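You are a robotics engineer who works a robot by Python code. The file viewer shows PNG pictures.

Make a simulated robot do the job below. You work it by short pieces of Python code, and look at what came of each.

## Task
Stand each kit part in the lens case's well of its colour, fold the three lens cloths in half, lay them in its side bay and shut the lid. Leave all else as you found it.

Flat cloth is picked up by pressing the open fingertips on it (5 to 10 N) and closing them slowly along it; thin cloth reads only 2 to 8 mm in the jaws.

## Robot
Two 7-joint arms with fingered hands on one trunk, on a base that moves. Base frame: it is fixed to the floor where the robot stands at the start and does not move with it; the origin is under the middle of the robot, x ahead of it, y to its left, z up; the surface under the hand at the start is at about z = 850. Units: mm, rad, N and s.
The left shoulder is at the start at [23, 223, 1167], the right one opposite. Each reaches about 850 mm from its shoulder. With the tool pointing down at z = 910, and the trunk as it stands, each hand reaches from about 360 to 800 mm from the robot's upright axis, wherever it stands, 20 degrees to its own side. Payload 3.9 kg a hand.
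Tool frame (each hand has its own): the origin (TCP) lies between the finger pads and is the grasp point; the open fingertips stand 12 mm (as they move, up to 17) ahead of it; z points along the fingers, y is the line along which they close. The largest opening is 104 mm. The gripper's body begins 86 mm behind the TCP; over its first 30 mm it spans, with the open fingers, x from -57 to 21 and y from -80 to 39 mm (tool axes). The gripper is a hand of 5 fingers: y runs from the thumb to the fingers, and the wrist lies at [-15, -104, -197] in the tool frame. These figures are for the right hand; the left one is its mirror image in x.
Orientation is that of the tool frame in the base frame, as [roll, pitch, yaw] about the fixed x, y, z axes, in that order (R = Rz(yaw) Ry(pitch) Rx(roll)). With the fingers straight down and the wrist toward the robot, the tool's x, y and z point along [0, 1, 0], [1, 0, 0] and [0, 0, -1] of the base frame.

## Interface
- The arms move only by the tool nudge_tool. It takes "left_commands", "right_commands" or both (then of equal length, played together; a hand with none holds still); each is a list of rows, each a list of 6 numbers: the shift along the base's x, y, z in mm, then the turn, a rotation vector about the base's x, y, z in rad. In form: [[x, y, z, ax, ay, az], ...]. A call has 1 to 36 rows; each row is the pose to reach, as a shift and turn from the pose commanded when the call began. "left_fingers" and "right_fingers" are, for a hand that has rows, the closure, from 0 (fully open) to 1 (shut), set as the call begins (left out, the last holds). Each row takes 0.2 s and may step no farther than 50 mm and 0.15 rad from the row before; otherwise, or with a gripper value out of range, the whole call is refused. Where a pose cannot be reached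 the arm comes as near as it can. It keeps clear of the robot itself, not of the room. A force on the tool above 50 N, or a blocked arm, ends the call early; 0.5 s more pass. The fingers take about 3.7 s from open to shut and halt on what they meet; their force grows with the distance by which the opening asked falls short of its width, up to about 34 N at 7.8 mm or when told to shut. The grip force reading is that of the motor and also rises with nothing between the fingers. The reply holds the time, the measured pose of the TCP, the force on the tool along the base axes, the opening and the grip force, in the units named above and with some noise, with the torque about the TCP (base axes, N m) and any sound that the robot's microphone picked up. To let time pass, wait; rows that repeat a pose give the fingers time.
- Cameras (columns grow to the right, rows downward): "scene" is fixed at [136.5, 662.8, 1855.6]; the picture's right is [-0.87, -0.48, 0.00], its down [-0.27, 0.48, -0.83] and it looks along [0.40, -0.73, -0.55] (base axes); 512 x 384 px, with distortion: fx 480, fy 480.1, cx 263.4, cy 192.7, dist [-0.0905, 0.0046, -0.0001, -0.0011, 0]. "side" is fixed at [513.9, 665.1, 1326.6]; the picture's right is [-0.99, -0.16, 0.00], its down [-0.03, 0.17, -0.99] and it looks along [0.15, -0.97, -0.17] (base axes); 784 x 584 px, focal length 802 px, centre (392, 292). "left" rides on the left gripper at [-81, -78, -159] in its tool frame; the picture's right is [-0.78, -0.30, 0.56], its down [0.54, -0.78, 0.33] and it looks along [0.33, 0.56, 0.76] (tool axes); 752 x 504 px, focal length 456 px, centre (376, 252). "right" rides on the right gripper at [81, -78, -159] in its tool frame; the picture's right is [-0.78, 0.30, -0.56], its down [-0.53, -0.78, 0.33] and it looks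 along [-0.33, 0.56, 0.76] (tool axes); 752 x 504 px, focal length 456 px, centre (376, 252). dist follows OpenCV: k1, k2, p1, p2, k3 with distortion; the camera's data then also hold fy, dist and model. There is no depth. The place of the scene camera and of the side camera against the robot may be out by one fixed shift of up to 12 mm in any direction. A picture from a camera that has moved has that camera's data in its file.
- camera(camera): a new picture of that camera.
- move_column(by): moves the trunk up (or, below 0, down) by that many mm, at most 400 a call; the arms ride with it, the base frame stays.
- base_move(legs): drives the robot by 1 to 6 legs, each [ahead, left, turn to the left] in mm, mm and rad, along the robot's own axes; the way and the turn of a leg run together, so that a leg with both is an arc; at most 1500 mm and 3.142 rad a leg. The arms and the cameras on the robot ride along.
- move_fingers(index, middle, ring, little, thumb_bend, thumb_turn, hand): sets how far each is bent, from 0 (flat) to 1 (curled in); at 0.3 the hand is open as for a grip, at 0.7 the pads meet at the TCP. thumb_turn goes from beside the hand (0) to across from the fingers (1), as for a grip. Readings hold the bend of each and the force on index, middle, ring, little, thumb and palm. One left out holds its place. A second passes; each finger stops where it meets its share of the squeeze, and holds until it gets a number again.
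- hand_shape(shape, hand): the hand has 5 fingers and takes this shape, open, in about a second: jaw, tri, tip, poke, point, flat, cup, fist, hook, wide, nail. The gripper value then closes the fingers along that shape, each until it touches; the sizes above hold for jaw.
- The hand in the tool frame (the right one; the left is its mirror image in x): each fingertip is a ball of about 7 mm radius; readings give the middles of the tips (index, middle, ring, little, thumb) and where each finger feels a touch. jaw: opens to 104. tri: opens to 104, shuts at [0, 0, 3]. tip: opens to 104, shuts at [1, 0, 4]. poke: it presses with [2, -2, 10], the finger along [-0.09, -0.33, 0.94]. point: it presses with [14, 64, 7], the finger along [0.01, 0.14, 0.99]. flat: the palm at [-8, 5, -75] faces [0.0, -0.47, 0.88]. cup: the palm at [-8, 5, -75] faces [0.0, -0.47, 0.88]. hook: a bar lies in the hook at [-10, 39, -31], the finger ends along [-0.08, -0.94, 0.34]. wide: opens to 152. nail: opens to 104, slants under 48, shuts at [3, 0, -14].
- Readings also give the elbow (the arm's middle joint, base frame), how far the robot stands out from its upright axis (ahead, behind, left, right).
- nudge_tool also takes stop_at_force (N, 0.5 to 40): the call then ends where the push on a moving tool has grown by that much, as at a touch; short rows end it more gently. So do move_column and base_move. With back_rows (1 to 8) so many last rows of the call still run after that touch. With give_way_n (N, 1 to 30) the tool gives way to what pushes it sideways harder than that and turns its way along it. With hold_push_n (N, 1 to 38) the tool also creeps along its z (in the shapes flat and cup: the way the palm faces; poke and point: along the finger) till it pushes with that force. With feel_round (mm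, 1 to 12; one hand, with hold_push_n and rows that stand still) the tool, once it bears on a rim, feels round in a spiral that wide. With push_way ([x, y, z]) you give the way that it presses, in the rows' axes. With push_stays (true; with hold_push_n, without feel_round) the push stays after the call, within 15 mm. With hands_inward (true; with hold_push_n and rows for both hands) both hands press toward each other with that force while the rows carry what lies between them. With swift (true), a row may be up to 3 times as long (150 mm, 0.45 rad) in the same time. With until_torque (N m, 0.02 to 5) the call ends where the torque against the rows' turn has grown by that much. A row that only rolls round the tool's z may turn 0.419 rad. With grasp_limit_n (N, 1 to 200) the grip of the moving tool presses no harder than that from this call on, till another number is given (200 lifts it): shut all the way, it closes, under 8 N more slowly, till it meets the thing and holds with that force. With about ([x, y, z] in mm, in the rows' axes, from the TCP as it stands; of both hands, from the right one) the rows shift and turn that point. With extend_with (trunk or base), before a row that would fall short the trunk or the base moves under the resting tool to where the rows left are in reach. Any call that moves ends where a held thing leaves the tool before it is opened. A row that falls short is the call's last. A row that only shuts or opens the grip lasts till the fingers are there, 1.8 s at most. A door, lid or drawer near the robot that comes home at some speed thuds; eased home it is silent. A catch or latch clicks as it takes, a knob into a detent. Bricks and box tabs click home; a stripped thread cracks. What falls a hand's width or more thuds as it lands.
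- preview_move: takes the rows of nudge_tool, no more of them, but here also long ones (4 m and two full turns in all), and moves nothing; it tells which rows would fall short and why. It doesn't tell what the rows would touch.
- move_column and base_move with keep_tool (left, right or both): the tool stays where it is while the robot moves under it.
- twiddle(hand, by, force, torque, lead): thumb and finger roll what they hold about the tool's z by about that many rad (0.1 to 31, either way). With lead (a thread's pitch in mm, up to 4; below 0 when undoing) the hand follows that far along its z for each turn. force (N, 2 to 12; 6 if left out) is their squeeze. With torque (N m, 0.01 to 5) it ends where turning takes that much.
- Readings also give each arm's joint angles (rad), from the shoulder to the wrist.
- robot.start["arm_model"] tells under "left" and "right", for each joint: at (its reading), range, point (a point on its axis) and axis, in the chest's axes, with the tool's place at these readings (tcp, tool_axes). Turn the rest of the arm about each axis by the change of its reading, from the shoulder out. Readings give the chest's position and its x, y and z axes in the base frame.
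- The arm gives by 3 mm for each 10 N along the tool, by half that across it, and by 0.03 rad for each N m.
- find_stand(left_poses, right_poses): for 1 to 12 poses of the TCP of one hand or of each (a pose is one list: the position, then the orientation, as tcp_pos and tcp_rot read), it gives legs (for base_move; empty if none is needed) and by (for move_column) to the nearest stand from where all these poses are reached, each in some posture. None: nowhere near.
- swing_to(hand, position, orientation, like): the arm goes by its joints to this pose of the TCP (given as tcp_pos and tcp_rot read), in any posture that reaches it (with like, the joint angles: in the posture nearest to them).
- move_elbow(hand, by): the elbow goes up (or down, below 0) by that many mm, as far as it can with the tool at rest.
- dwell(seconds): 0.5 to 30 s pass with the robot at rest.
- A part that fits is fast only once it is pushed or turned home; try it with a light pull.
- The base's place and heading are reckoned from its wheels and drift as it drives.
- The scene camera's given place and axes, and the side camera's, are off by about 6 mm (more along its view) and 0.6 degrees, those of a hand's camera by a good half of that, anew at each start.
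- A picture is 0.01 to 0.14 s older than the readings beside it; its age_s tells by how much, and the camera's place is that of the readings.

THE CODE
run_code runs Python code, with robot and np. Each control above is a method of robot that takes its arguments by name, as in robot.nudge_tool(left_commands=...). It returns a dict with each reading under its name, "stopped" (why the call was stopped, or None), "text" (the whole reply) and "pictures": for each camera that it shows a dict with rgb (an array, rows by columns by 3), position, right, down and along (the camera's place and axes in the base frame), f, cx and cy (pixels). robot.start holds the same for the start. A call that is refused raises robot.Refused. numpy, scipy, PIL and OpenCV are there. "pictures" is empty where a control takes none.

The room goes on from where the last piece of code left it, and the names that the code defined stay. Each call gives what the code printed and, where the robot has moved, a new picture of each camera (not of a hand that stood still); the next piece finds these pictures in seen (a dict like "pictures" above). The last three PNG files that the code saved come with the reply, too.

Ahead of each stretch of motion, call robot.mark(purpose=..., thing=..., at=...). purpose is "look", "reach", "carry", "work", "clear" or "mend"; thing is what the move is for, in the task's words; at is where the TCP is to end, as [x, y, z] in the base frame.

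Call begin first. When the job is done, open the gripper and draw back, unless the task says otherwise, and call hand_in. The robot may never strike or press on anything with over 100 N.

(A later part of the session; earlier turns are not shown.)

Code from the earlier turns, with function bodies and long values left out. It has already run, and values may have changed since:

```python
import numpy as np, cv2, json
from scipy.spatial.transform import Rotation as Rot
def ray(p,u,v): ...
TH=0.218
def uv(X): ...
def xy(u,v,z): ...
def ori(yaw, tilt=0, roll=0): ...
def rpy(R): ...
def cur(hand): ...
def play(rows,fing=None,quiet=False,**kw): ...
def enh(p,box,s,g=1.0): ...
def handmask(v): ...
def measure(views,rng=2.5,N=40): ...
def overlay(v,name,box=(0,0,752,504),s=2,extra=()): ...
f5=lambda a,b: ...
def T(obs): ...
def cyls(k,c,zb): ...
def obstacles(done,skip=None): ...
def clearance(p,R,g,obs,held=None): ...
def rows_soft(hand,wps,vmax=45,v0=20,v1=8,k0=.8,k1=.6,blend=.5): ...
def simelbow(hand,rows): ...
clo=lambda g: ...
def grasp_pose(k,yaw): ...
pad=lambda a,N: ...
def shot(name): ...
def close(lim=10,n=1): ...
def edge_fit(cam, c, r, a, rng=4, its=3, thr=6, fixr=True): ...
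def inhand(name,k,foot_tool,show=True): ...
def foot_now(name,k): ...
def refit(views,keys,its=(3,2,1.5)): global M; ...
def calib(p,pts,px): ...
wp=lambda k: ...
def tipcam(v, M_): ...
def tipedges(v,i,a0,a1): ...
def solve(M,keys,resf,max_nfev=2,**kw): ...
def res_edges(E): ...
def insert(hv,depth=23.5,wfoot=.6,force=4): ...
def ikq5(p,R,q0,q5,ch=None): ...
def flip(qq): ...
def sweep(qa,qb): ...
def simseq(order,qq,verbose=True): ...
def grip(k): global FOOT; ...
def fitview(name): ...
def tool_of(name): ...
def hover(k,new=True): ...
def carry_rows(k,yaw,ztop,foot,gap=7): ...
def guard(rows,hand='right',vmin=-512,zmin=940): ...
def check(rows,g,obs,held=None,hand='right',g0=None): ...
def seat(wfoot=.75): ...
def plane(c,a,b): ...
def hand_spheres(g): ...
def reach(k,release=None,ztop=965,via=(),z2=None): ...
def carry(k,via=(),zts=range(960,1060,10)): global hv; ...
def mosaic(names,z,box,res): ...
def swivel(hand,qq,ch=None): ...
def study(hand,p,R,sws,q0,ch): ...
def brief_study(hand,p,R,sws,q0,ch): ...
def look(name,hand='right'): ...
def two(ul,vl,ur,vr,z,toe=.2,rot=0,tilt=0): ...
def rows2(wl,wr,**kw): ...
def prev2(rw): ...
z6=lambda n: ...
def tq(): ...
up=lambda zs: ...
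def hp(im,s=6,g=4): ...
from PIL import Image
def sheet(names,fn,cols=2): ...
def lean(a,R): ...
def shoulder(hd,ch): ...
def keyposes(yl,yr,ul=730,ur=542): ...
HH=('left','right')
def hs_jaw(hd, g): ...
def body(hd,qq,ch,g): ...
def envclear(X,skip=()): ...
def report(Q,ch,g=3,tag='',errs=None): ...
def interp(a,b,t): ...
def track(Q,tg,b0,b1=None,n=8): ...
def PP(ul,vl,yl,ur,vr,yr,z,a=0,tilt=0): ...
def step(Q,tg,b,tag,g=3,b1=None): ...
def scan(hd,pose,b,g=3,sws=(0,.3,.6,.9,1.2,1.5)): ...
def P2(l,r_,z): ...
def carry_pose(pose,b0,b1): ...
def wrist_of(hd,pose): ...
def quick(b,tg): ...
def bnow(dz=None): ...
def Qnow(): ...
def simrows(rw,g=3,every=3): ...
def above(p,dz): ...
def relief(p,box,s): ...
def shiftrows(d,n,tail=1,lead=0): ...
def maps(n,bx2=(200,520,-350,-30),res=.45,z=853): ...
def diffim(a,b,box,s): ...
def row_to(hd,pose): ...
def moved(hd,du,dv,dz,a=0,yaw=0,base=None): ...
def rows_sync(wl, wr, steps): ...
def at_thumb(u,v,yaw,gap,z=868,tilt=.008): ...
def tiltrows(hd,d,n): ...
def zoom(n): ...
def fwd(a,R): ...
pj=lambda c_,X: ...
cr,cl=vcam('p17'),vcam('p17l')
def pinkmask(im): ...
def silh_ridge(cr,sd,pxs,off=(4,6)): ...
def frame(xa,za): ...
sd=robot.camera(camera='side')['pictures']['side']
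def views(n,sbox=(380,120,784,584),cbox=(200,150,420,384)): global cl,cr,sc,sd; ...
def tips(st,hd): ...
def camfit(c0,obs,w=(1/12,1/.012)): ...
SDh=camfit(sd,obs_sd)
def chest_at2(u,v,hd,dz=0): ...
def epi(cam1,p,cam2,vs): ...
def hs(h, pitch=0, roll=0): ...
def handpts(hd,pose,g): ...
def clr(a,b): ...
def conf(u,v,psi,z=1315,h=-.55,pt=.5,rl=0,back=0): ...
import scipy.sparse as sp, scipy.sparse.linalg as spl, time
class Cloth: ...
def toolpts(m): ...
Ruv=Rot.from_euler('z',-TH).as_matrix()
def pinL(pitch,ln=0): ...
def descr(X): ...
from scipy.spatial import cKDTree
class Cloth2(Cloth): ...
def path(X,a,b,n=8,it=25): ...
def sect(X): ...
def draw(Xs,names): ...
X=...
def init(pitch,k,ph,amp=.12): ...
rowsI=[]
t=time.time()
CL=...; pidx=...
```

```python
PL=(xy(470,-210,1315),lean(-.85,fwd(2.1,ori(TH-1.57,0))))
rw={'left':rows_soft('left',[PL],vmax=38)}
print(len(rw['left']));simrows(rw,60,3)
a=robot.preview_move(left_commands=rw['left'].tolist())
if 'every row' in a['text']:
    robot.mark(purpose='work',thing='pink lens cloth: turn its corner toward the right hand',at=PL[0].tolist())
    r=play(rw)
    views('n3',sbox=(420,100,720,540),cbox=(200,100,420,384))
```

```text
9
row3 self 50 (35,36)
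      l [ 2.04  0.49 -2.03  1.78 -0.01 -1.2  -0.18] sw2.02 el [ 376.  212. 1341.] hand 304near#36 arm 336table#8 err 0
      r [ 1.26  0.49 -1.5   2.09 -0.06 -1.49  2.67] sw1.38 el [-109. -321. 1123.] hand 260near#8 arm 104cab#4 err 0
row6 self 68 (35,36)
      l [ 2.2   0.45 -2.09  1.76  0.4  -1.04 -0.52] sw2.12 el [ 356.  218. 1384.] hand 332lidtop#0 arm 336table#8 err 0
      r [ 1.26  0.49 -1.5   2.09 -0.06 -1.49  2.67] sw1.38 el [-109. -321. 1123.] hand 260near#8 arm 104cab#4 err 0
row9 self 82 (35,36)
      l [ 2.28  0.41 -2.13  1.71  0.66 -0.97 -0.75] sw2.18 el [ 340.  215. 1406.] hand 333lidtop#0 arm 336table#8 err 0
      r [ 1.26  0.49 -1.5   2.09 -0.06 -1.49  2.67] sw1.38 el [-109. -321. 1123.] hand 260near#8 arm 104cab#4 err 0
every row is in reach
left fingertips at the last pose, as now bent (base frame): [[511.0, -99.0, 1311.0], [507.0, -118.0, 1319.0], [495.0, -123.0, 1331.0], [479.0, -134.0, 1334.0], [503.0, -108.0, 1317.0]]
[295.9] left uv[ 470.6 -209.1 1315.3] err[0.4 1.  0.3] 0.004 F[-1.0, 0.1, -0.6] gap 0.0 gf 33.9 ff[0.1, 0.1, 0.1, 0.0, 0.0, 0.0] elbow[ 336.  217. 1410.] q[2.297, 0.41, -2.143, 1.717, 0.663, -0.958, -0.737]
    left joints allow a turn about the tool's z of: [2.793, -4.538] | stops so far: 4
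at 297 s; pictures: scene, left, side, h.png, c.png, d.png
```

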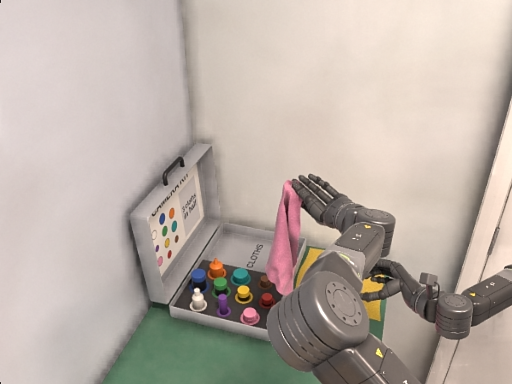

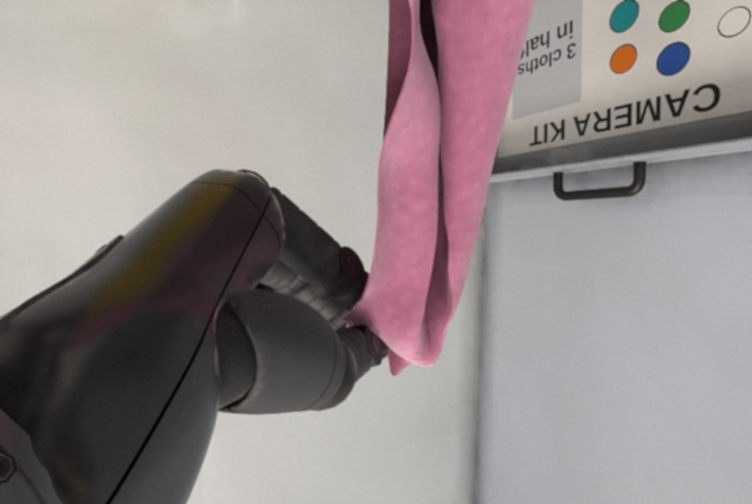

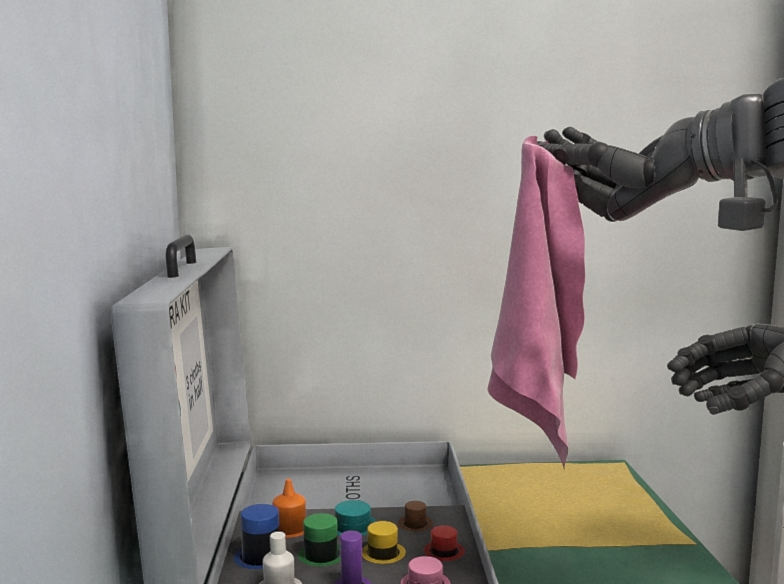

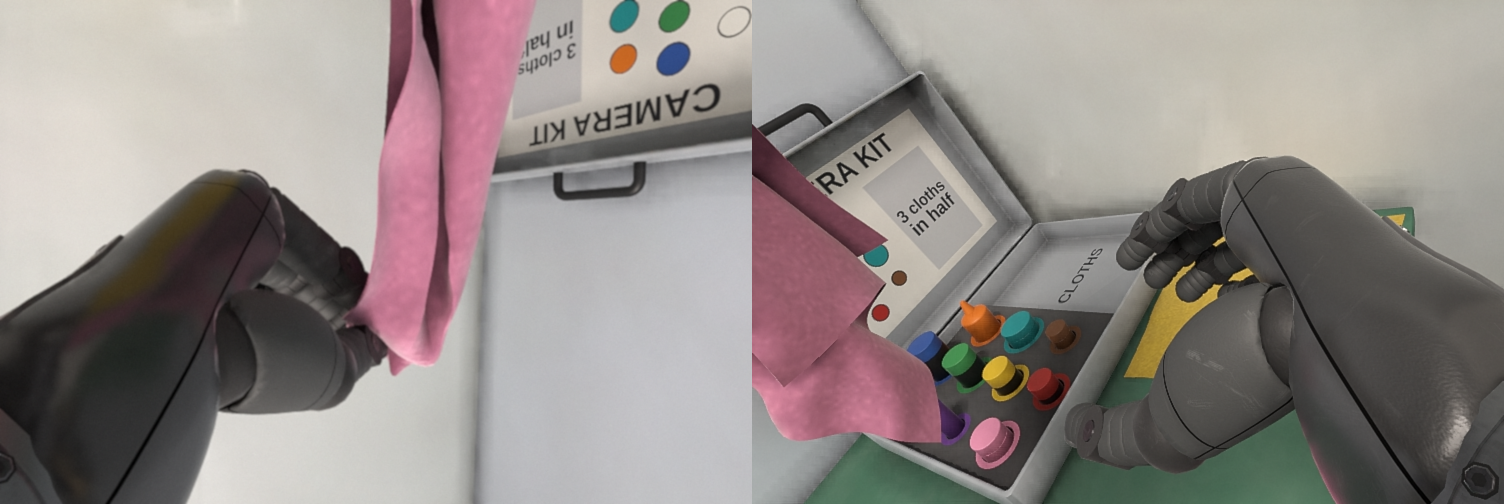

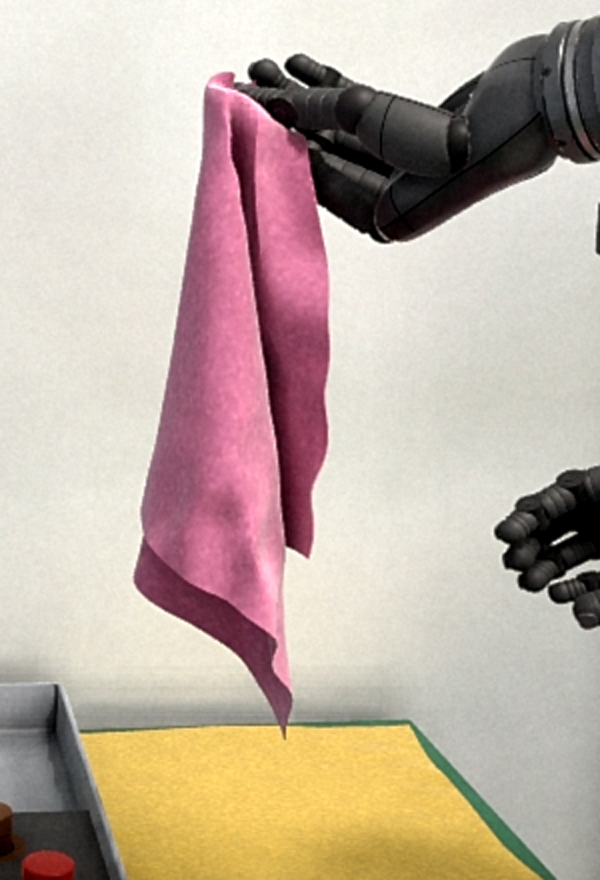

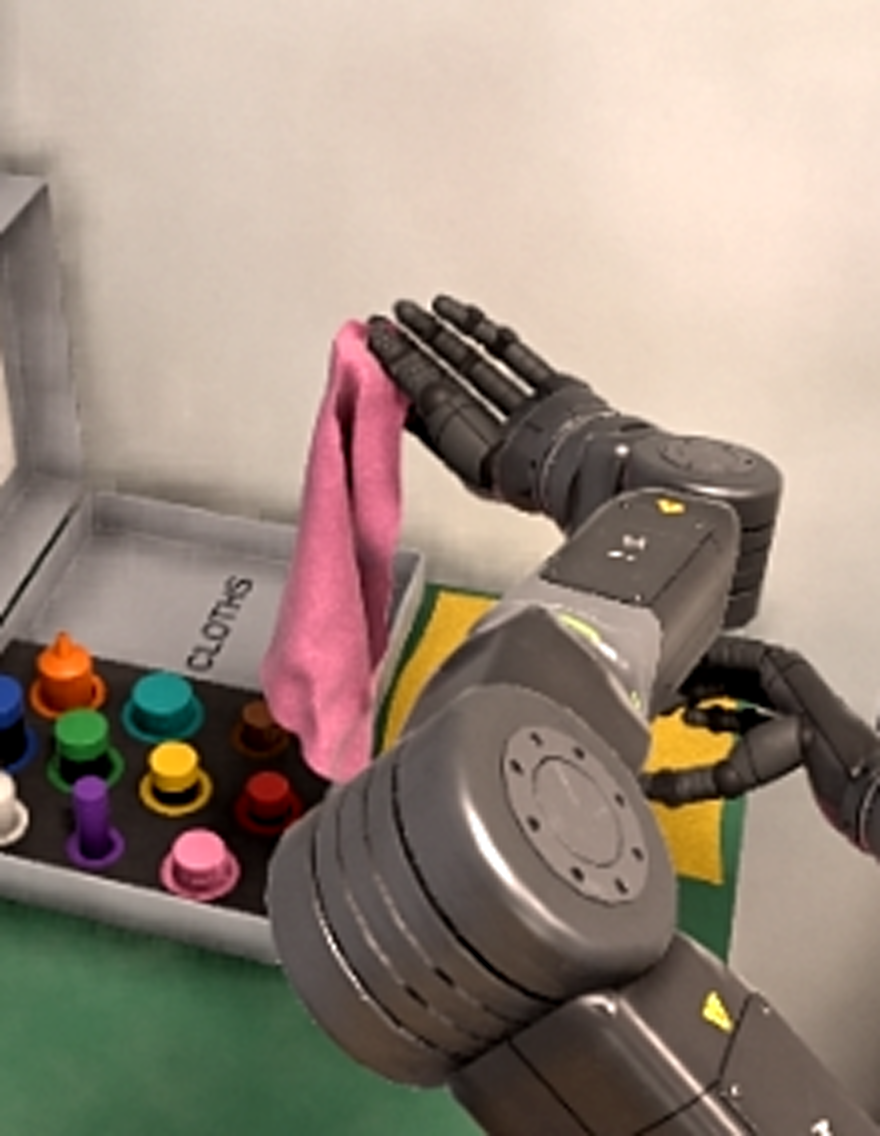

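```python
print('B',T([(SDh,574.5,379),(cr,30,386)]));print('BC');epi(SDh,(564,374),cr,(-140,-150,-160,-170,-180,-190))
print('BA');epi(SDh,(580,340),cr,(-140,-150,-160,-170,-180))
print('C',T([(SDh,563,469),(cr,188,442)]));print('f1');epi(cr,(133,283),SDh,(-200,-210,-220));print('D');epi(cr,(136,243),SDh,(-210,-230,-250))
Image.fromarray(enh(cr,(0,130,250,504),3)).save('a.png')
```

```text
B (array([ 451.8, -143.8, 1117.8]), [1.4, 1.4])
BC
   [ 462. -140. 1122.] [[  9. 387.]]
   [ 459. -150. 1119.] [[ 35. 374.]]
   [ 456. -160. 1116.] [[ 59. 362.]]
   [ 454. -170. 1113.] [[ 82. 350.]]
   [ 451. -180. 1110.] [[104. 339.]]
   [ 448. -190. 1107.] [[124. 328.]]
BA
   [ 449. -140. 1153.] [[-41. 349.]]
   [ 446. -150. 1150.] [[-12. 335.]]
   [ 443. -160. 1148.] [[ 16. 322.]]
   [ 440. -170. 1145.] [[ 42. 309.]]
   [ 437. -180. 1143.] [[ 67. 297.]]
C (array([ 453.1, -167.5, 1023.1]), [2.0, 2.0])
f1
   [ 417. -200. 1133.] [[594. 345.]]
   [ 447. -210. 1122.] [[559. 353.]]
   [ 478. -220. 1112.] [[526. 362.]]
D
   [ 406. -210. 1149.] [[603. 326.]]
   [ 457. -230. 1135.] [[546. 336.]]
   [ 507. -250. 1120.] [[491. 346.]]
at 297 s; pictures: a.png
```

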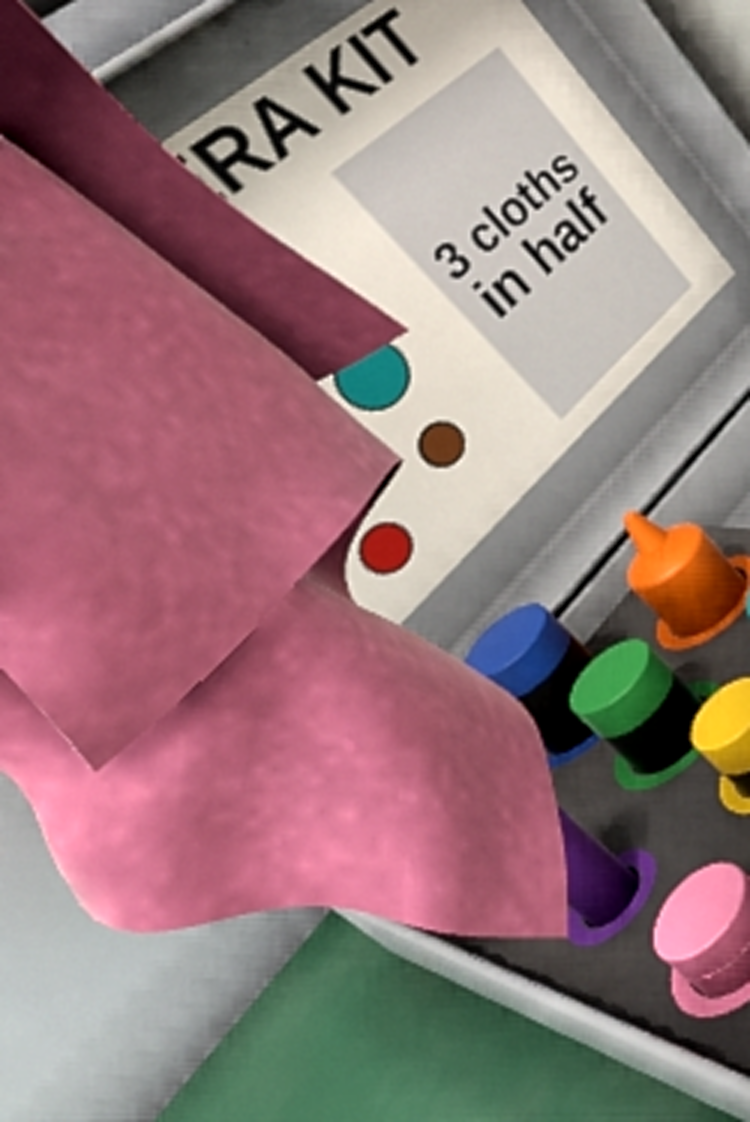

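```python
def conf2(u,v,psi,ln,pitch,habs,pt,rl=0,back=0,z=1320):
    Rz=Rot.from_euler('z',psi).as_matrix();p=xy(u,v,z);R=hs(habs,pt,rl)
    g=xy(-30,18,-197)+(xy(-12,48,-182)-xy(-30,18,-197))*(-ln/.85)
    return {'left':(p,Rz@lean(ln,fwd(pitch,ori(TH-1.57)))),'right':(p+Rz@g-R[:,2]*back,R)}
for ln,pitch in((-.85,2.3),(-.55,2.25),(-.3,2.2)):
  for (u,v,psi) in((440,-180,.6),(400,-220,.6),(420,-150,.85),(380,-190,.85)):
    for habs,pt in((.15,0),(.35,0),(.3,.15)):
      tg=conf2(u,v,psi,ln,pitch,habs,pt);Q,E=track(Qnow(),tg,bnow(),n=5)
      B_={hd:body(hd,Q[hd],None,50 if hd=='right' else 3) for hd in HH}
      print(ln,(u,v,psi),habs,pt,'self %.0f %d %d'%clr(B_['left'][0],B_['right'][0]),'L',Q['left'].round(1),'E%.0f'%E['left'],'R',Q['right'].round(1),'E%.0f'%E['right'])
```

```text
-0.85 (440, -180, 0.6) 0.15 0 self 12 36 36 L [ 2.3  0.1 -2.2  1.6  0.8 -1.5 -0.7] E0 R [ 1.2  0.2 -1.4  1.8 -0.3 -1.3  3. ] E0
-0.85 (440, -180, 0.6) 0.35 0 self 11 35 36 L [ 2.3  0.1 -2.2  1.6  0.8 -1.5 -0.7] E0 R [ 1.2  0.3 -1.4  1.8 -0.3 -1.   3. ] E0
-0.85 (440, -180, 0.6) 0.3 0.15 self 38 35 36 L [ 2.3  0.1 -2.2  1.6  0.8 -1.5 -0.7] E0 R [ 0.9  0.2 -1.2  1.7 -0.6 -0.9  3. ] E0
-0.85 (400, -220, 0.6) 0.15 0 self 12 36 36 L [ 2.3 -0.  -2.1  1.4  0.9 -1.5 -0.7] E0 R [ 1.2  0.4 -1.4  1.9 -0.3 -1.2  3. ] E0
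-0.85 (400, -220, 0.6) 0.35 0 self 11 35 36 L [ 2.3 -0.  -2.1  1.4  0.9 -1.5 -0.7] E0 R [ 1.2  0.5 -1.4  1.9 -0.3 -0.9  3. ] E0
-0.85 (400, -220, 0.6) 0.3 0.15 self 38 35 36 L [ 2.3 -0.  -2.1  1.4  0.9 -1.5 -0.7] E0 R [ 0.9  0.4 -1.2  1.9 -0.5 -0.8  3. ] E0
-0.85 (420, -150, 0.85) 0.15 0 self -3 36 36 L [ 2.3  0.  -2.2  1.5  1.  -1.7 -0.6] E0 R [ 1.2  0.2 -1.5  1.9 -0.4 -1.4  3. ] E0
-0.85 (420, -150, 0.85) 0.35 0 self 8 36 36 L [ 2.3  0.  -2.2  1.5  1.  -1.7 -0.6] E0 R [ 1.2  0.4 -1.4  1.9 -0.3 -1.1  3. ] E0
-0.85 (420, -150, 0.85) 0.3 0.15 self 30 36 36 L [ 2.3  0.  -2.2  1.5  1.  -1.7 -0.6] E0 R [ 0.9  0.3 -1.3  1.9 -0.6 -1.   3. ] E0
-0.85 (380, -190, 0.85) 0.15 0 self -3 36 36 L [ 2.3 -0.1 -2.1  1.3  1.  -1.7 -0.7] E0 R [ 1.1  0.4 -1.4  2.  -0.3 -1.3  3. ] E0
-0.85 (380, -190, 0.85) 0.35 0 self 8 36 36 L [ 2.3 -0.1 -2.1  1.3  1.  -1.7 -0.7] E0 R [ 1.1  0.5 -1.4  2.  -0.3 -1.   3. ] E0
-0.85 (380, -190, 0.85) 0.3 0.15 self 30 36 36 L [ 2.3 -0.1 -2.1  1.3  1.  -1.7 -0.7] E0 R [ 0.9  0.4 -1.2  2.  -0.5 -0.9  3. ] E0
-0.55 (440, -180, 0.6) 0.15 0 self -8 35 36 L [ 2.2  0.1 -2.2  1.6  0.6 -1.6 -0.4] E0 R [ 1.2  0.2 -1.4  1.8 -0.4 -1.2  3. ] E0
-0.55 (440, -180, 0.6) 0.35 0 self -24 35 36 L [ 2.2  0.1 -2.2  1.6  0.6 -1.6 -0.4] E0 R [ 1.2  0.3 -1.4  1.8 -0.3 -0.9  3. ] E0
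-0.55 (440, -180, 0.6) 0.3 0.15 self 4 35 36 L [ 2.2  0.1 -2.2  1.6  0.6 -1.6 -0.4] E0 R [ 0.9  0.3 -1.2  1.7 -0.6 -0.9  3. ] E0
-0.55 (400, -220, 0.6) 0.15 0 self -8 35 36 L [ 2.2 -0.1 -2.1  1.4  0.6 -1.6 -0.4] E0 R [ 1.1  0.4 -1.4  1.9 -0.3 -1.2  3. ] E0
-0.55 (400, -220, 0.6) 0.35 0 self -24 35 36 L [ 2.2 -0.1 -2.1  1.4  0.6 -1.6 -0.4] E0 R [ 1.1  0.5 -1.4  1.9 -0.3 -0.9  3. ] E0
-0.55 (400, -220, 0.6) 0.3 0.15 self 4 35 36 L [ 2.2 -0.1 -2.1  1.4  0.6 -1.6 -0.4] E0 R [ 0.9  0.4 -1.1  1.8 -0.5 -0.8  3. ] E0
-0.55 (420, -150, 0.85) 0.15 0 self -11 36 36 L [ 2.2 -0.  -2.2  1.5  0.8 -1.8 -0.4] E0 R [ 1.2  0.3 -1.4  1.9 -0.4 -1.3  3. ] E0
-0.55 (420, -150, 0.85) 0.35 0 self -5 36 36 L [ 2.2 -0.  -2.2  1.5  0.8 -1.8 -0.4] E0 R [ 1.2  0.4 -1.4  1.9 -0.3 -1.   3. ] E0
-0.55 (420, -150, 0.85) 0.3 0.15 self 8 36 36 L [ 2.2 -0.  -2.2  1.5  0.8 -1.8 -0.4] E0 R [ 0.9  0.3 -1.2  1.8 -0.6 -0.9  3. ] E0
-0.55 (380, -190, 0.85) 0.15 0 self -11 36 36 L [ 2.2 -0.2 -2.2  1.3  0.8 -1.9 -0.5] E0 R [ 1.1  0.4 -1.4  2.  -0.4 -1.3  3. ] E0
-0.55 (380, -190, 0.85) 0.35 0 self -5 36 36 L [ 2.2 -0.2 -2.2  1.3  0.8 -1.9 -0.5] E0 R [ 1.1  0.5 -1.4  2.  -0.3 -0.9  3. ] E0
-0.55 (380, -190, 0.85) 0.3 0.15 self 8 36 36 L [ 2.2 -0.2 -2.2  1.3  0.8 -1.9 -0.5] E0 R [ 0.9  0.4 -1.2  2.  -0.5 -0.9  3. ] E0
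-0.3 (440, -180, 0.6) 0.15 0 self -19 35 36 L [ 2.1  0.1 -2.2  1.5  0.4 -1.8 -0.2] E0 R [ 1.1  0.3 -1.4  1.8 -0.4 -1.2  3. ] E0
-0.3 (440, -180, 0.6) 0.35 0 self -42 35 36 L [ 2.1  0.1 -2.2  1.5  0.4 -1.8 -0.2] E0 R [ 1.1  0.4 -1.4  1.8 -0.3 -0.9  3. ] E0
-0.3 (440, -180, 0.6) 0.3 0.15 self -15 35 36 L [ 2.1  0.1 -2.2  1.5  0.4 -1.8 -0.2] E0 R [ 0.9  0.3 -1.2  1.7 -0.6 -0.8  3. ] E0
-0.3 (400, -220, 0.6) 0.15 0 self -19 35 36 L [ 2.1 -0.1 -2.1  1.3  0.5 -1.8 -0.3] E0 R [ 1.1  0.4 -1.4  1.9 -0.3 -1.1  3. ] E0
-0.3 (400, -220, 0.6) 0.35 0 self -42 35 36 L [ 2.1 -0.1 -2.1  1.3  0.5 -1.8 -0.3] E0 R [ 1.1  0.5 -1.3  1.9 -0.3 -0.8  3. ] E0
-0.3 (400, -220, 0.6) 0.3 0.15 self -15 35 36 L [ 2.1 -0.1 -2.1  1.3  0.5 -1.8 -0.3] E0 R [ 0.9  0.4 -1.1  1.8 -0.5 -0.8  3. ] E0
-0.3 (420, -150, 0.85) 0.15 0 self -2 38 36 L [ 2.1 -0.  -2.2  1.4  0.6 -2.  -0.3] E0 R [ 1.1  0.3 -1.4  1.9 -0.4 -1.3  3. ] E0
-0.3 (420, -150, 0.85) 0.35 0 self -13 38 36 L [ 2.1 -0.  -2.2  1.4  0.6 -2.  -0.3] E0 R [ 1.1  0.4 -1.4  1.9 -0.3 -1.   3. ] E0
-0.3 (420, -150, 0.85) 0.3 0.15 self 11 35 36 L [ 2.1 -0.  -2.2  1.4  0.6 -2.  -0.3] E0 R [ 0.9  0.3 -1.2  1.8 -0.6 -0.9  3. ] E0
-0.3 (380, -190, 0.85) 0.15 0 self -5 38 36 L [ 2.1 -0.2 -2.2  1.2  0.6 -1.9 -0.3] E0 R [ 1.1  0.4 -1.4  2.  -0.4 -1.2  3. ] E0
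-0.3 (380, -190, 0.85) 0.35 0 self -15 38 36 L [ 2.1 -0.2 -2.2  1.2  0.6 -1.9 -0.3] E0 R [ 1.1  0.5 -1.4  2.  -0.3 -0.9  3. ] E0
-0.3 (380, -190, 0.85) 0.3 0.15 self 11 35 36 L [ 2.1 -0.2 -2.2  1.2  0.6 -1.9 -0.3] E0 R [ 0.8  0.4 -1.1  1.9 -0.5 -0.8  3. ] E0
at 297 s; pictures: none, as the robot has not moved
```

```python
res=[]
for psi in(.6,.8):
  Rz=Rot.from_euler('z',psi).as_matrix();nw=Rz@xy(-.93,-.35,.05)
  for habs in(-.1,.05,.2):
    for pt in(.05,.2):
      for rl in(0,.35):
        tg=conf2(410,-215,psi,-.8,2.25,habs,pt,rl);Q,E=track(Qnow(),tg,bnow(),n=5)
        B_={hd:body(hd,Q[hd],None,50 if hd=='right' else 3) for hd in HH}
        tb=conf2(410,-215,psi,-.8,2.25,habs,pt,rl,back=60)
        a=robot.preview_move(left_commands=[row_to('left',tb['left']).tolist(),row_to('left',tg['left']).tolist()],right_commands=[row_to('right',tb['right']).tolist(),row_to('right',tg['right']).tolist()])
        print(psi,habs,pt,rl,'self %.0f %d %d'%clr(B_['left'][0],B_['right'][0]),'mis %.2f'%np.arccos(tg['right'][1][:,1]@nw),'R',Q['right'].round(1),a['text'].split('\n')[0][:110])
```

```text
0.6 -0.1 0.05 0 self 2 36 36 mis 0.52 R [ 1.1  0.2 -1.4  1.8 -0.5 -1.5  3. ] every row is in reach
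0.6 -0.1 0.05 0.35 self -16 36 36 mis 0.66 R [ 1.   0.1 -1.1  1.8 -0.3 -1.5  3. ] every row is in reach
0.6 -0.1 0.2 0 self 28 36 36 mis 0.52 R [ 0.9  0.1 -1.2  1.7 -0.8 -1.3  3. ] every row is in reach
0.6 -0.1 0.2 0.35 self 11 36 36 mis 0.70 R [ 0.8  0.1 -1.   1.8 -0.6 -1.3  3. ] every row is in reach
0.6 0.05 0.05 0 self 5 36 36 mis 0.67 R [ 1.1  0.3 -1.4  1.8 -0.4 -1.3  3. ] every row is in reach
0.6 0.05 0.05 0.35 self -0 36 36 mis 0.78 R [ 1.   0.2 -1.1  1.9 -0.2 -1.3  3. ] every row is in reach
0.6 0.05 0.2 0 self 31 36 36 mis 0.67 R [ 0.8  0.2 -1.2  1.8 -0.7 -1.1  3. ] every row is in reach
0.6 0.05 0.2 0.35 self 23 36 36 mis 0.82 R [ 0.8  0.2 -1.   1.9 -0.4 -1.2  3. ] every row is in reach
0.6 0.2 0.05 0 self 16 36 36 mis 0.82 R [ 1.1  0.4 -1.3  1.9 -0.4 -1.1  3. ] every row is in reach
0.6 0.2 0.05 0.35 self -6 35 36 mis 0.91 R [ 1.   0.3 -1.2  1.9 -0.1 -1.1  3. ] every row is in reach
0.6 0.2 0.2 0 self 41 36 36 mis 0.82 R [ 0.8  0.3 -1.1  1.8 -0.7 -0.9  3. ] every row is in reach
0.6 0.2 0.2 0.35 self 21 35 36 mis 0.96 R [ 0.8  0.3 -1.   1.9 -0.3 -1.   3. ] every row is in reach
0.8 -0.1 0.05 0 self 13 36 36 mis 0.33 R [ 1.1  0.2 -1.4  1.8 -0.5 -1.5  3. ] every row is in reach
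0.8 -0.1 0.05 0.35 self -21 36 36 mis 0.52 R [ 1.   0.2 -1.1  1.9 -0.3 -1.5  3. ] every row is in reach
0.8 -0.1 0.2 0 self 35 36 36 mis 0.33 R [ 0.9  0.2 -1.2  1.8 -0.8 -1.3  3. ] every row is in reach
0.8 -0.1 0.2 0.35 self 6 36 36 mis 0.55 R [ 0.8  0.1 -1.   1.8 -0.6 -1.3  3. ] every row is in reach
0.8 0.05 0.05 0 self 3 36 36 mis 0.47 R [ 1.1  0.3 -1.4  1.9 -0.4 -1.3  3. ] every row is in reach
0.8 0.05 0.05 0.35 self -20 36 36 mis 0.62 R [ 1.   0.3 -1.1  1.9 -0.2 -1.3  3. ] every row is in reach
0.8 0.05 0.2 0 self 29 36 36 mis 0.47 R [ 0.8  0.2 -1.1  1.8 -0.7 -1.1  3. ] every row is in reach
0.8 0.05 0.2 0.35 self 8 36 36 mis 0.66 R [ 0.8  0.2 -1.   1.9 -0.4 -1.1  3. ] every row is in reach
0.8 0.2 0.05 0 self 3 36 36 mis 0.62 R [ 1.1  0.4 -1.3  1.9 -0.4 -1.1  3. ] every row is in reach
0.8 0.2 0.05 0.35 self -6 36 36 mis 0.74 R [ 1.   0.4 -1.2  1.9 -0.1 -1.1  3. ] every row is in reach
0.8 0.2 0.2 0 self 30 36 36 mis 0.62 R [ 0.8  0.3 -1.1  1.8 -0.7 -0.9  3. ] every row is in reach
0.8 0.2 0.2 0.35 self 18 36 36 mis 0.78 R [ 0.8  0.3 -1.   1.9 -0.3 -1.   3. ] every row is in reach
at 298 s; pictures: scene, side
```

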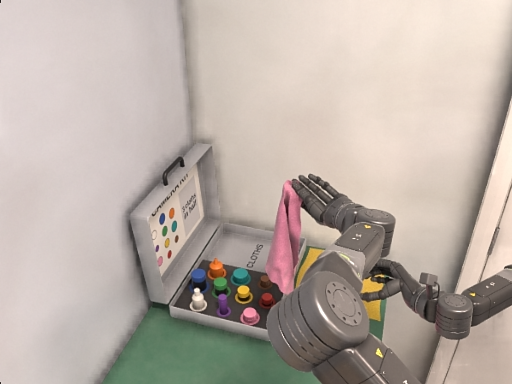

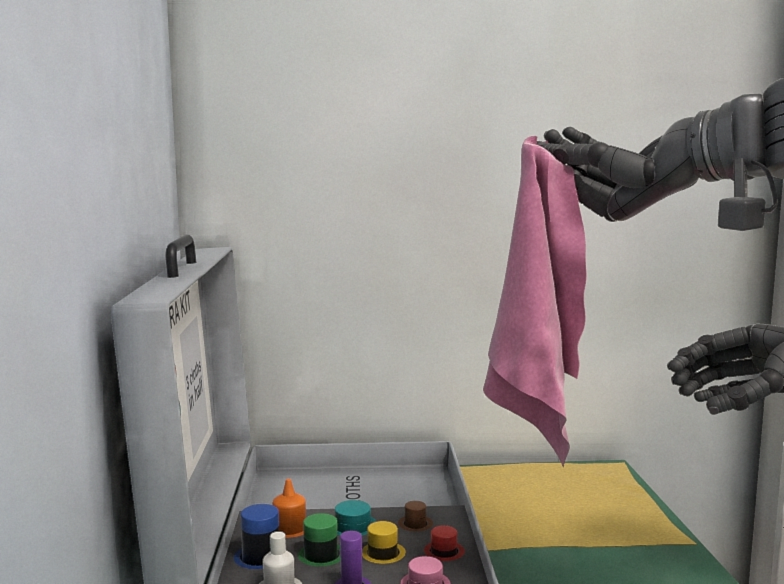

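```python
tb=conf2(425,-205,.8,-.78,2.25,-.05,.2,0,back=65)
print(uv(tb['right'][0]).round())
rw=rows_sync([tb['left']],[tb['right']],[12])
simrows(rw,55,2)
```

```text
[ 319. -180. 1124.]
left max step 6.0 0.087
right max step 7.0 0.08
row2 self 77 (35,36)
      l [ 2.29  0.37 -2.14  1.7   0.67 -1.03 -0.72] sw2.23 el [ 331.  204. 1412.] hand 333rwall#13 arm 337table#8 err 0
      r [ 1.24  0.49 -1.5   2.08 -0.1  -1.49  2.71] sw1.37 el [-109. -320. 1118.] hand 259near#8 arm 105cab#4 err 0
row4 self 67 (35,36)
      l [ 2.29  0.27 -2.14  1.66  0.72 -1.18 -0.68] sw2.28 el [ 316.  177. 1416.] hand 328rwall#13 arm 337table#8 err 0
      r [ 1.2   0.47 -1.5   2.07 -0.22 -1.49  2.8 ] sw1.34 el [-107. -314. 1105.] hand 259near#8 arm 111cab#4 err 0
row6 self 67 (35,36)
      l [ 2.27  0.14 -2.15  1.56  0.79 -1.36 -0.65] sw2.34 el [ 294.  142. 1415.] hand 321rwall#14 arm 337table#8 err 0
      r [ 1.14  0.43 -1.51  2.05 -0.37 -1.49  2.93] sw1.30 el [-101. -304. 1088.] hand 259near#8 arm 121cab#4 err 0
row8 self 80 (36,36)
      l [ 2.24  0.02 -2.15  1.43  0.86 -1.51 -0.64] sw2.39 el [ 272.  108. 1408.] hand 314rwall#14 arm 337table#8 err 0
      r [ 1.03  0.38 -1.44  2.01 -0.55 -1.47  3.  ] sw1.19 el [ -99. -286. 1056.] hand 260near#8 arm 139cab#4 err 0
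row10 self 76 (36,36)
      l [ 2.21 -0.07 -2.16  1.31  0.91 -1.61 -0.65] sw2.41 el [ 255.   83. 1398.] hand 290cab#35 arm 337table#8 err 0
      r [ 0.87  0.32 -1.31  1.97 -0.73 -1.4   3.  ] sw1.01 el [-102. -255. 1014.] hand 258near#12 arm 170cab#4 err 0
row12 self 77 (36,36)
      l [ 2.19 -0.1  -2.17  1.25  0.92 -1.65 -0.66] sw2.42 el [ 248.   74. 1393.] hand 279cab#35 arm 337table#8 err 0
      r [ 0.8   0.28 -1.25  1.95 -0.8  -1.35  3.  ] sw0.92 el [-103. -239.  997.] hand 257near#12 arm 186cab#4 err 0
every row is in reach
left fingertips at the last pose, as now bent (base frame): [[462.0, -101.0, 1317.0], [472.0, -117.0, 1326.0], [463.0, -131.0, 1335.0], [457.0, -149.0, 1337.0], [462.0, -114.0, 1321.0]]
right fingertips at the last pose, as now bent (base frame): [[359.0, -143.0, 1131.0], [363.0, -143.0, 1114.0], [362.0, -144.0, 1098.0], [354.0, -146.0, 1080.0], [347.0, -67.0, 1125.0]]
at 298 s; pictures: scene, side
```

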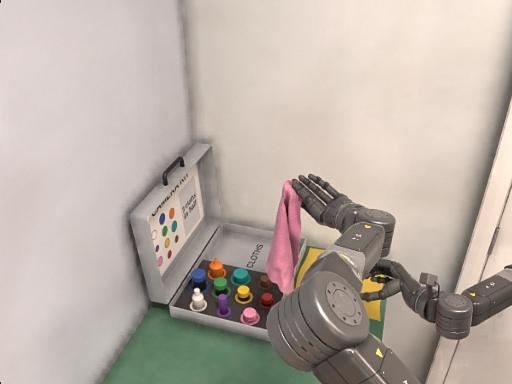

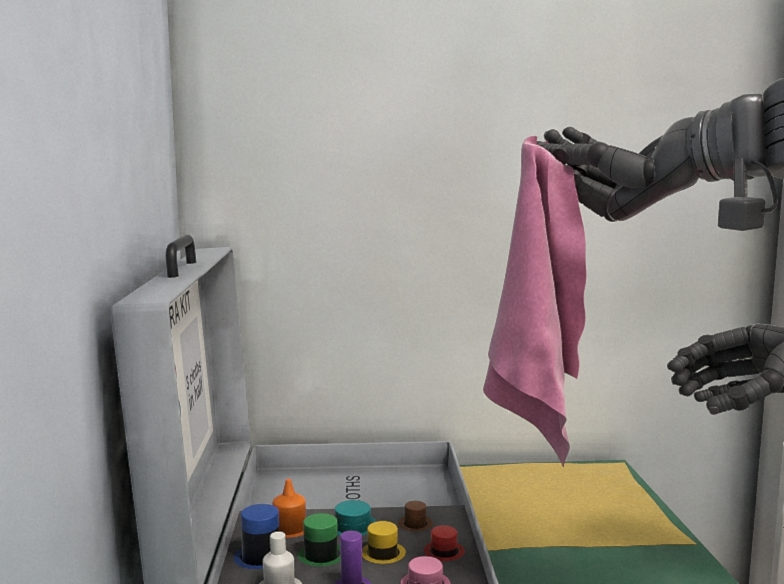

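```python
robot.mark(purpose='reach',thing='second corner of the pink lens cloth',at=tb['right'][0].tolist())
r=play(rw,{'right':clo(46)})
views('n4',sbox=(480,100,780,540),cbox=(200,100,420,384))
```

```text
[301.4] left uv[ 425.3 -204.6 1320. ] err[0.2 0.4 0. ] 0.005 F[-0.7, 0.4, -0.9] gap 0.0 gf 34.5 ff[0.1, 0.0, 0.0, 0.1, 0.1, 0.1] elbow[ 270.   75. 1371.] q[2.103, -0.047, -2.023, 1.257, 0.763, -1.742, -0.74]
[301.4] right uv[ 319.6 -180.2 1123.9] err[ 0.4 -0.3  0. ] 0.003 F[-2.7, -1.9, -0.2] gap 45.6 gf 0.1 ff[0.0, 0.0, 0.0, 0.1, 0.1, 0.0] elbow[-114. -196.  958.] q[0.627, 0.201, -1.065, 1.95, -0.881, -1.204, 2.857]
    left joints allow a turn about the tool's z of: [0.873, -1.92] | right joints allow a turn about the tool's z of: [1.571, -6.283] | stops so far: 4
at 302 s; pictures: scene, right, left, side, h.png, c.png, d.png
```

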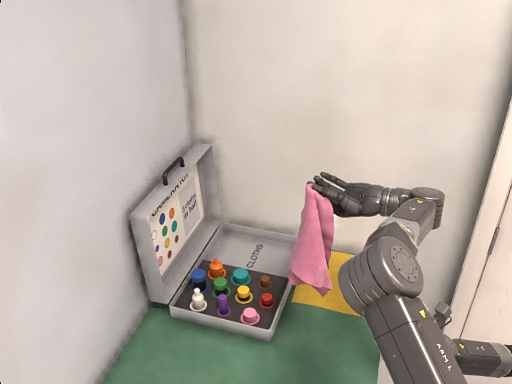

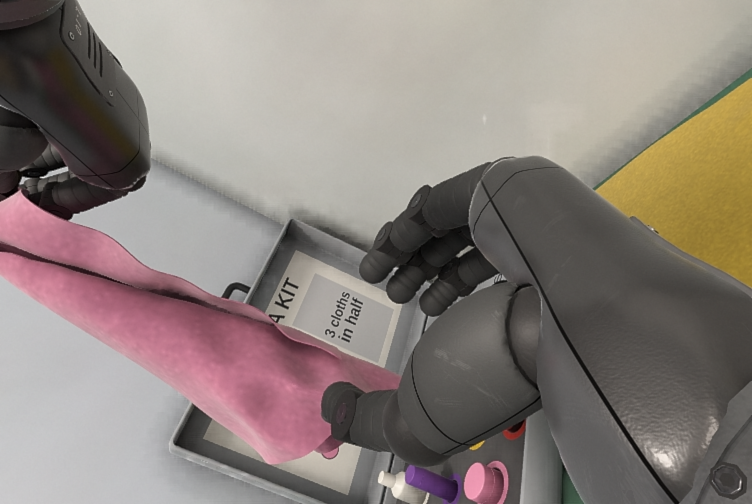

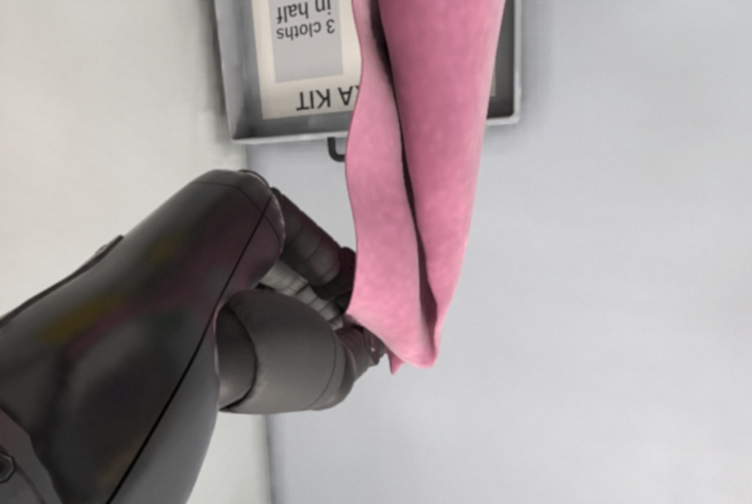

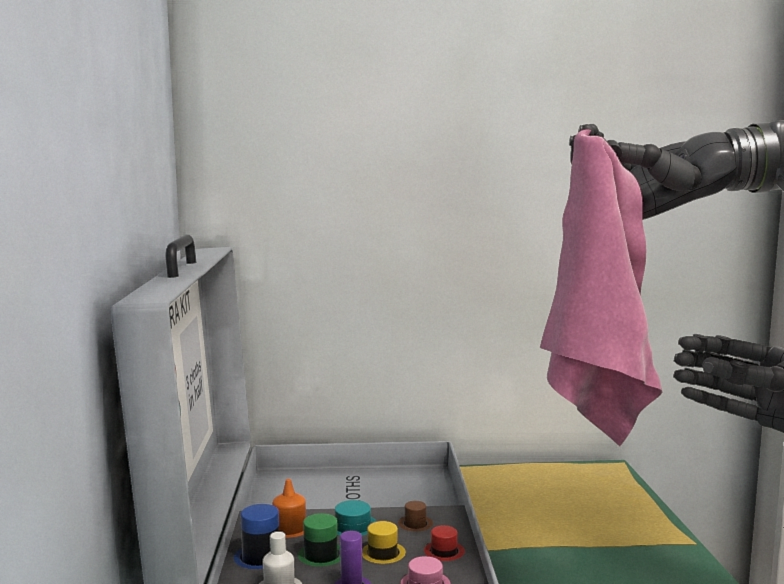

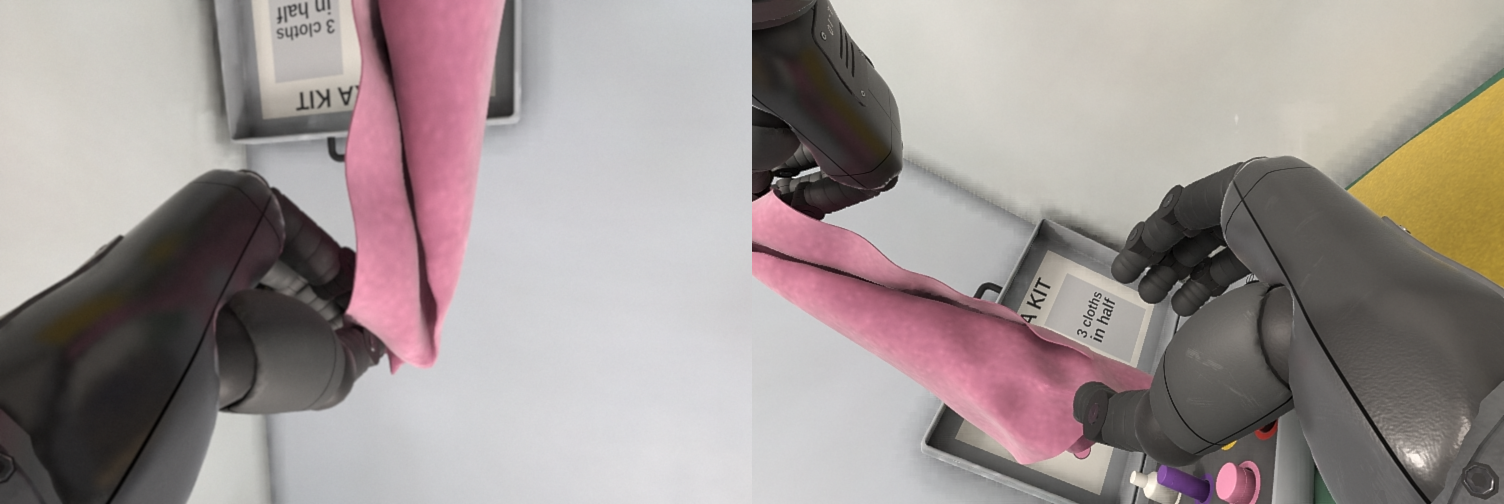

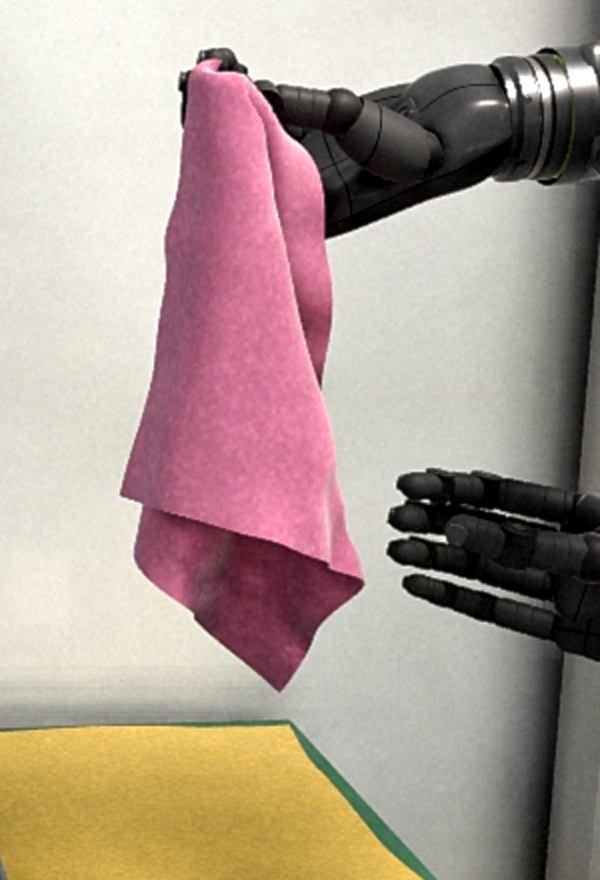

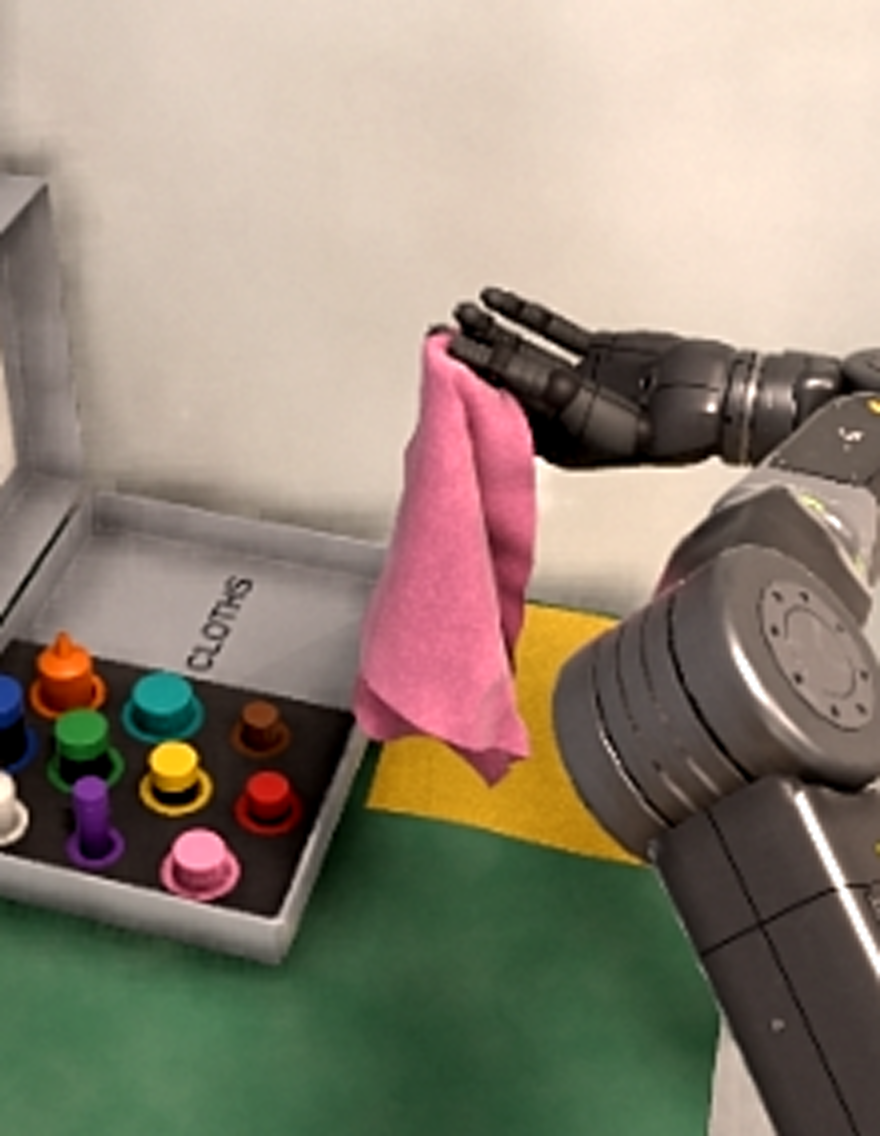

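```python
Image.fromarray(enh(cr,(200,260,420,440),5)).save('a.png')
print(pj(cr,xy(365,-173,1122)),pj(SDh,xy(365,-173,1122)),uv(cr['position']))
def rayat(cam,px,us):
    o,d=ray(cam,*px)
    for u in us:
        t=(u-uv(o)[0])/uv(d)[0];X=o+d*t;print('  ',uv(X).round(1),'side',pj(SDh,X).round(),'left',pj(cl,X).round(),'dist',np.linalg.norm(X-cur('left')[0]).round())
rayat(cr,(338,358),(350,365,380,395))
rayat(cr,(272,322),(350,365,380,395))
rayat(cr,(186,283),(350,365,380,395))
Image.fromarray(enh(sd,(590,230,700,420),6)).save('b.png')
```

```text
[[334.895 382.573]] [[657.121 362.197]] [ 154.086  -93.968 1173.939]
   [ 350.  -178.6 1128.2] side [[671. 354.]] left [[ 346. -526.]] dist 208.0
   [ 365.  -185.1 1124.7] side [[652. 356.]] left [[ 347. -430.]] dist 205.0
   [ 380.  -191.6 1121.2] side [[634. 358.]] left [[ 348. -360.]] dist 204.0
   [ 395.  -198.1 1117.6] side [[616. 360.]] left [[ 349. -306.]] dist 205.0
   [ 350.  -180.9 1162.8] side [[672. 317.]] left [[ 343. -303.]] dist 176.0
   [ 365.  -187.6 1161.9] side [[654. 317.]] left [[ 344. -232.]] dist 170.0
   [ 380.  -194.2 1161. ] side [[635. 317.]] left [[ 345. -180.]] dist 166.0
   [ 395.  -200.9 1160.2] side [[617. 316.]] left [[ 346. -140.]] dist 163.0
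   [ 350.  -180.4 1203.7] side [[675. 274.]] left [[353. -77.]] dist 141.0
   [ 365.  -187.  1205.9] side [[656. 271.]] left [[354. -28.]] dist 130.0
   [ 380.  -193.6 1208.2] side [[638. 268.]] left [[354.   8.]] dist 121.0
   [ 395.  -200.2 1210.5] side [[620. 264.]] left [[354.  36.]] dist 114.0
at 302 s; pictures: a.png, b.png
```

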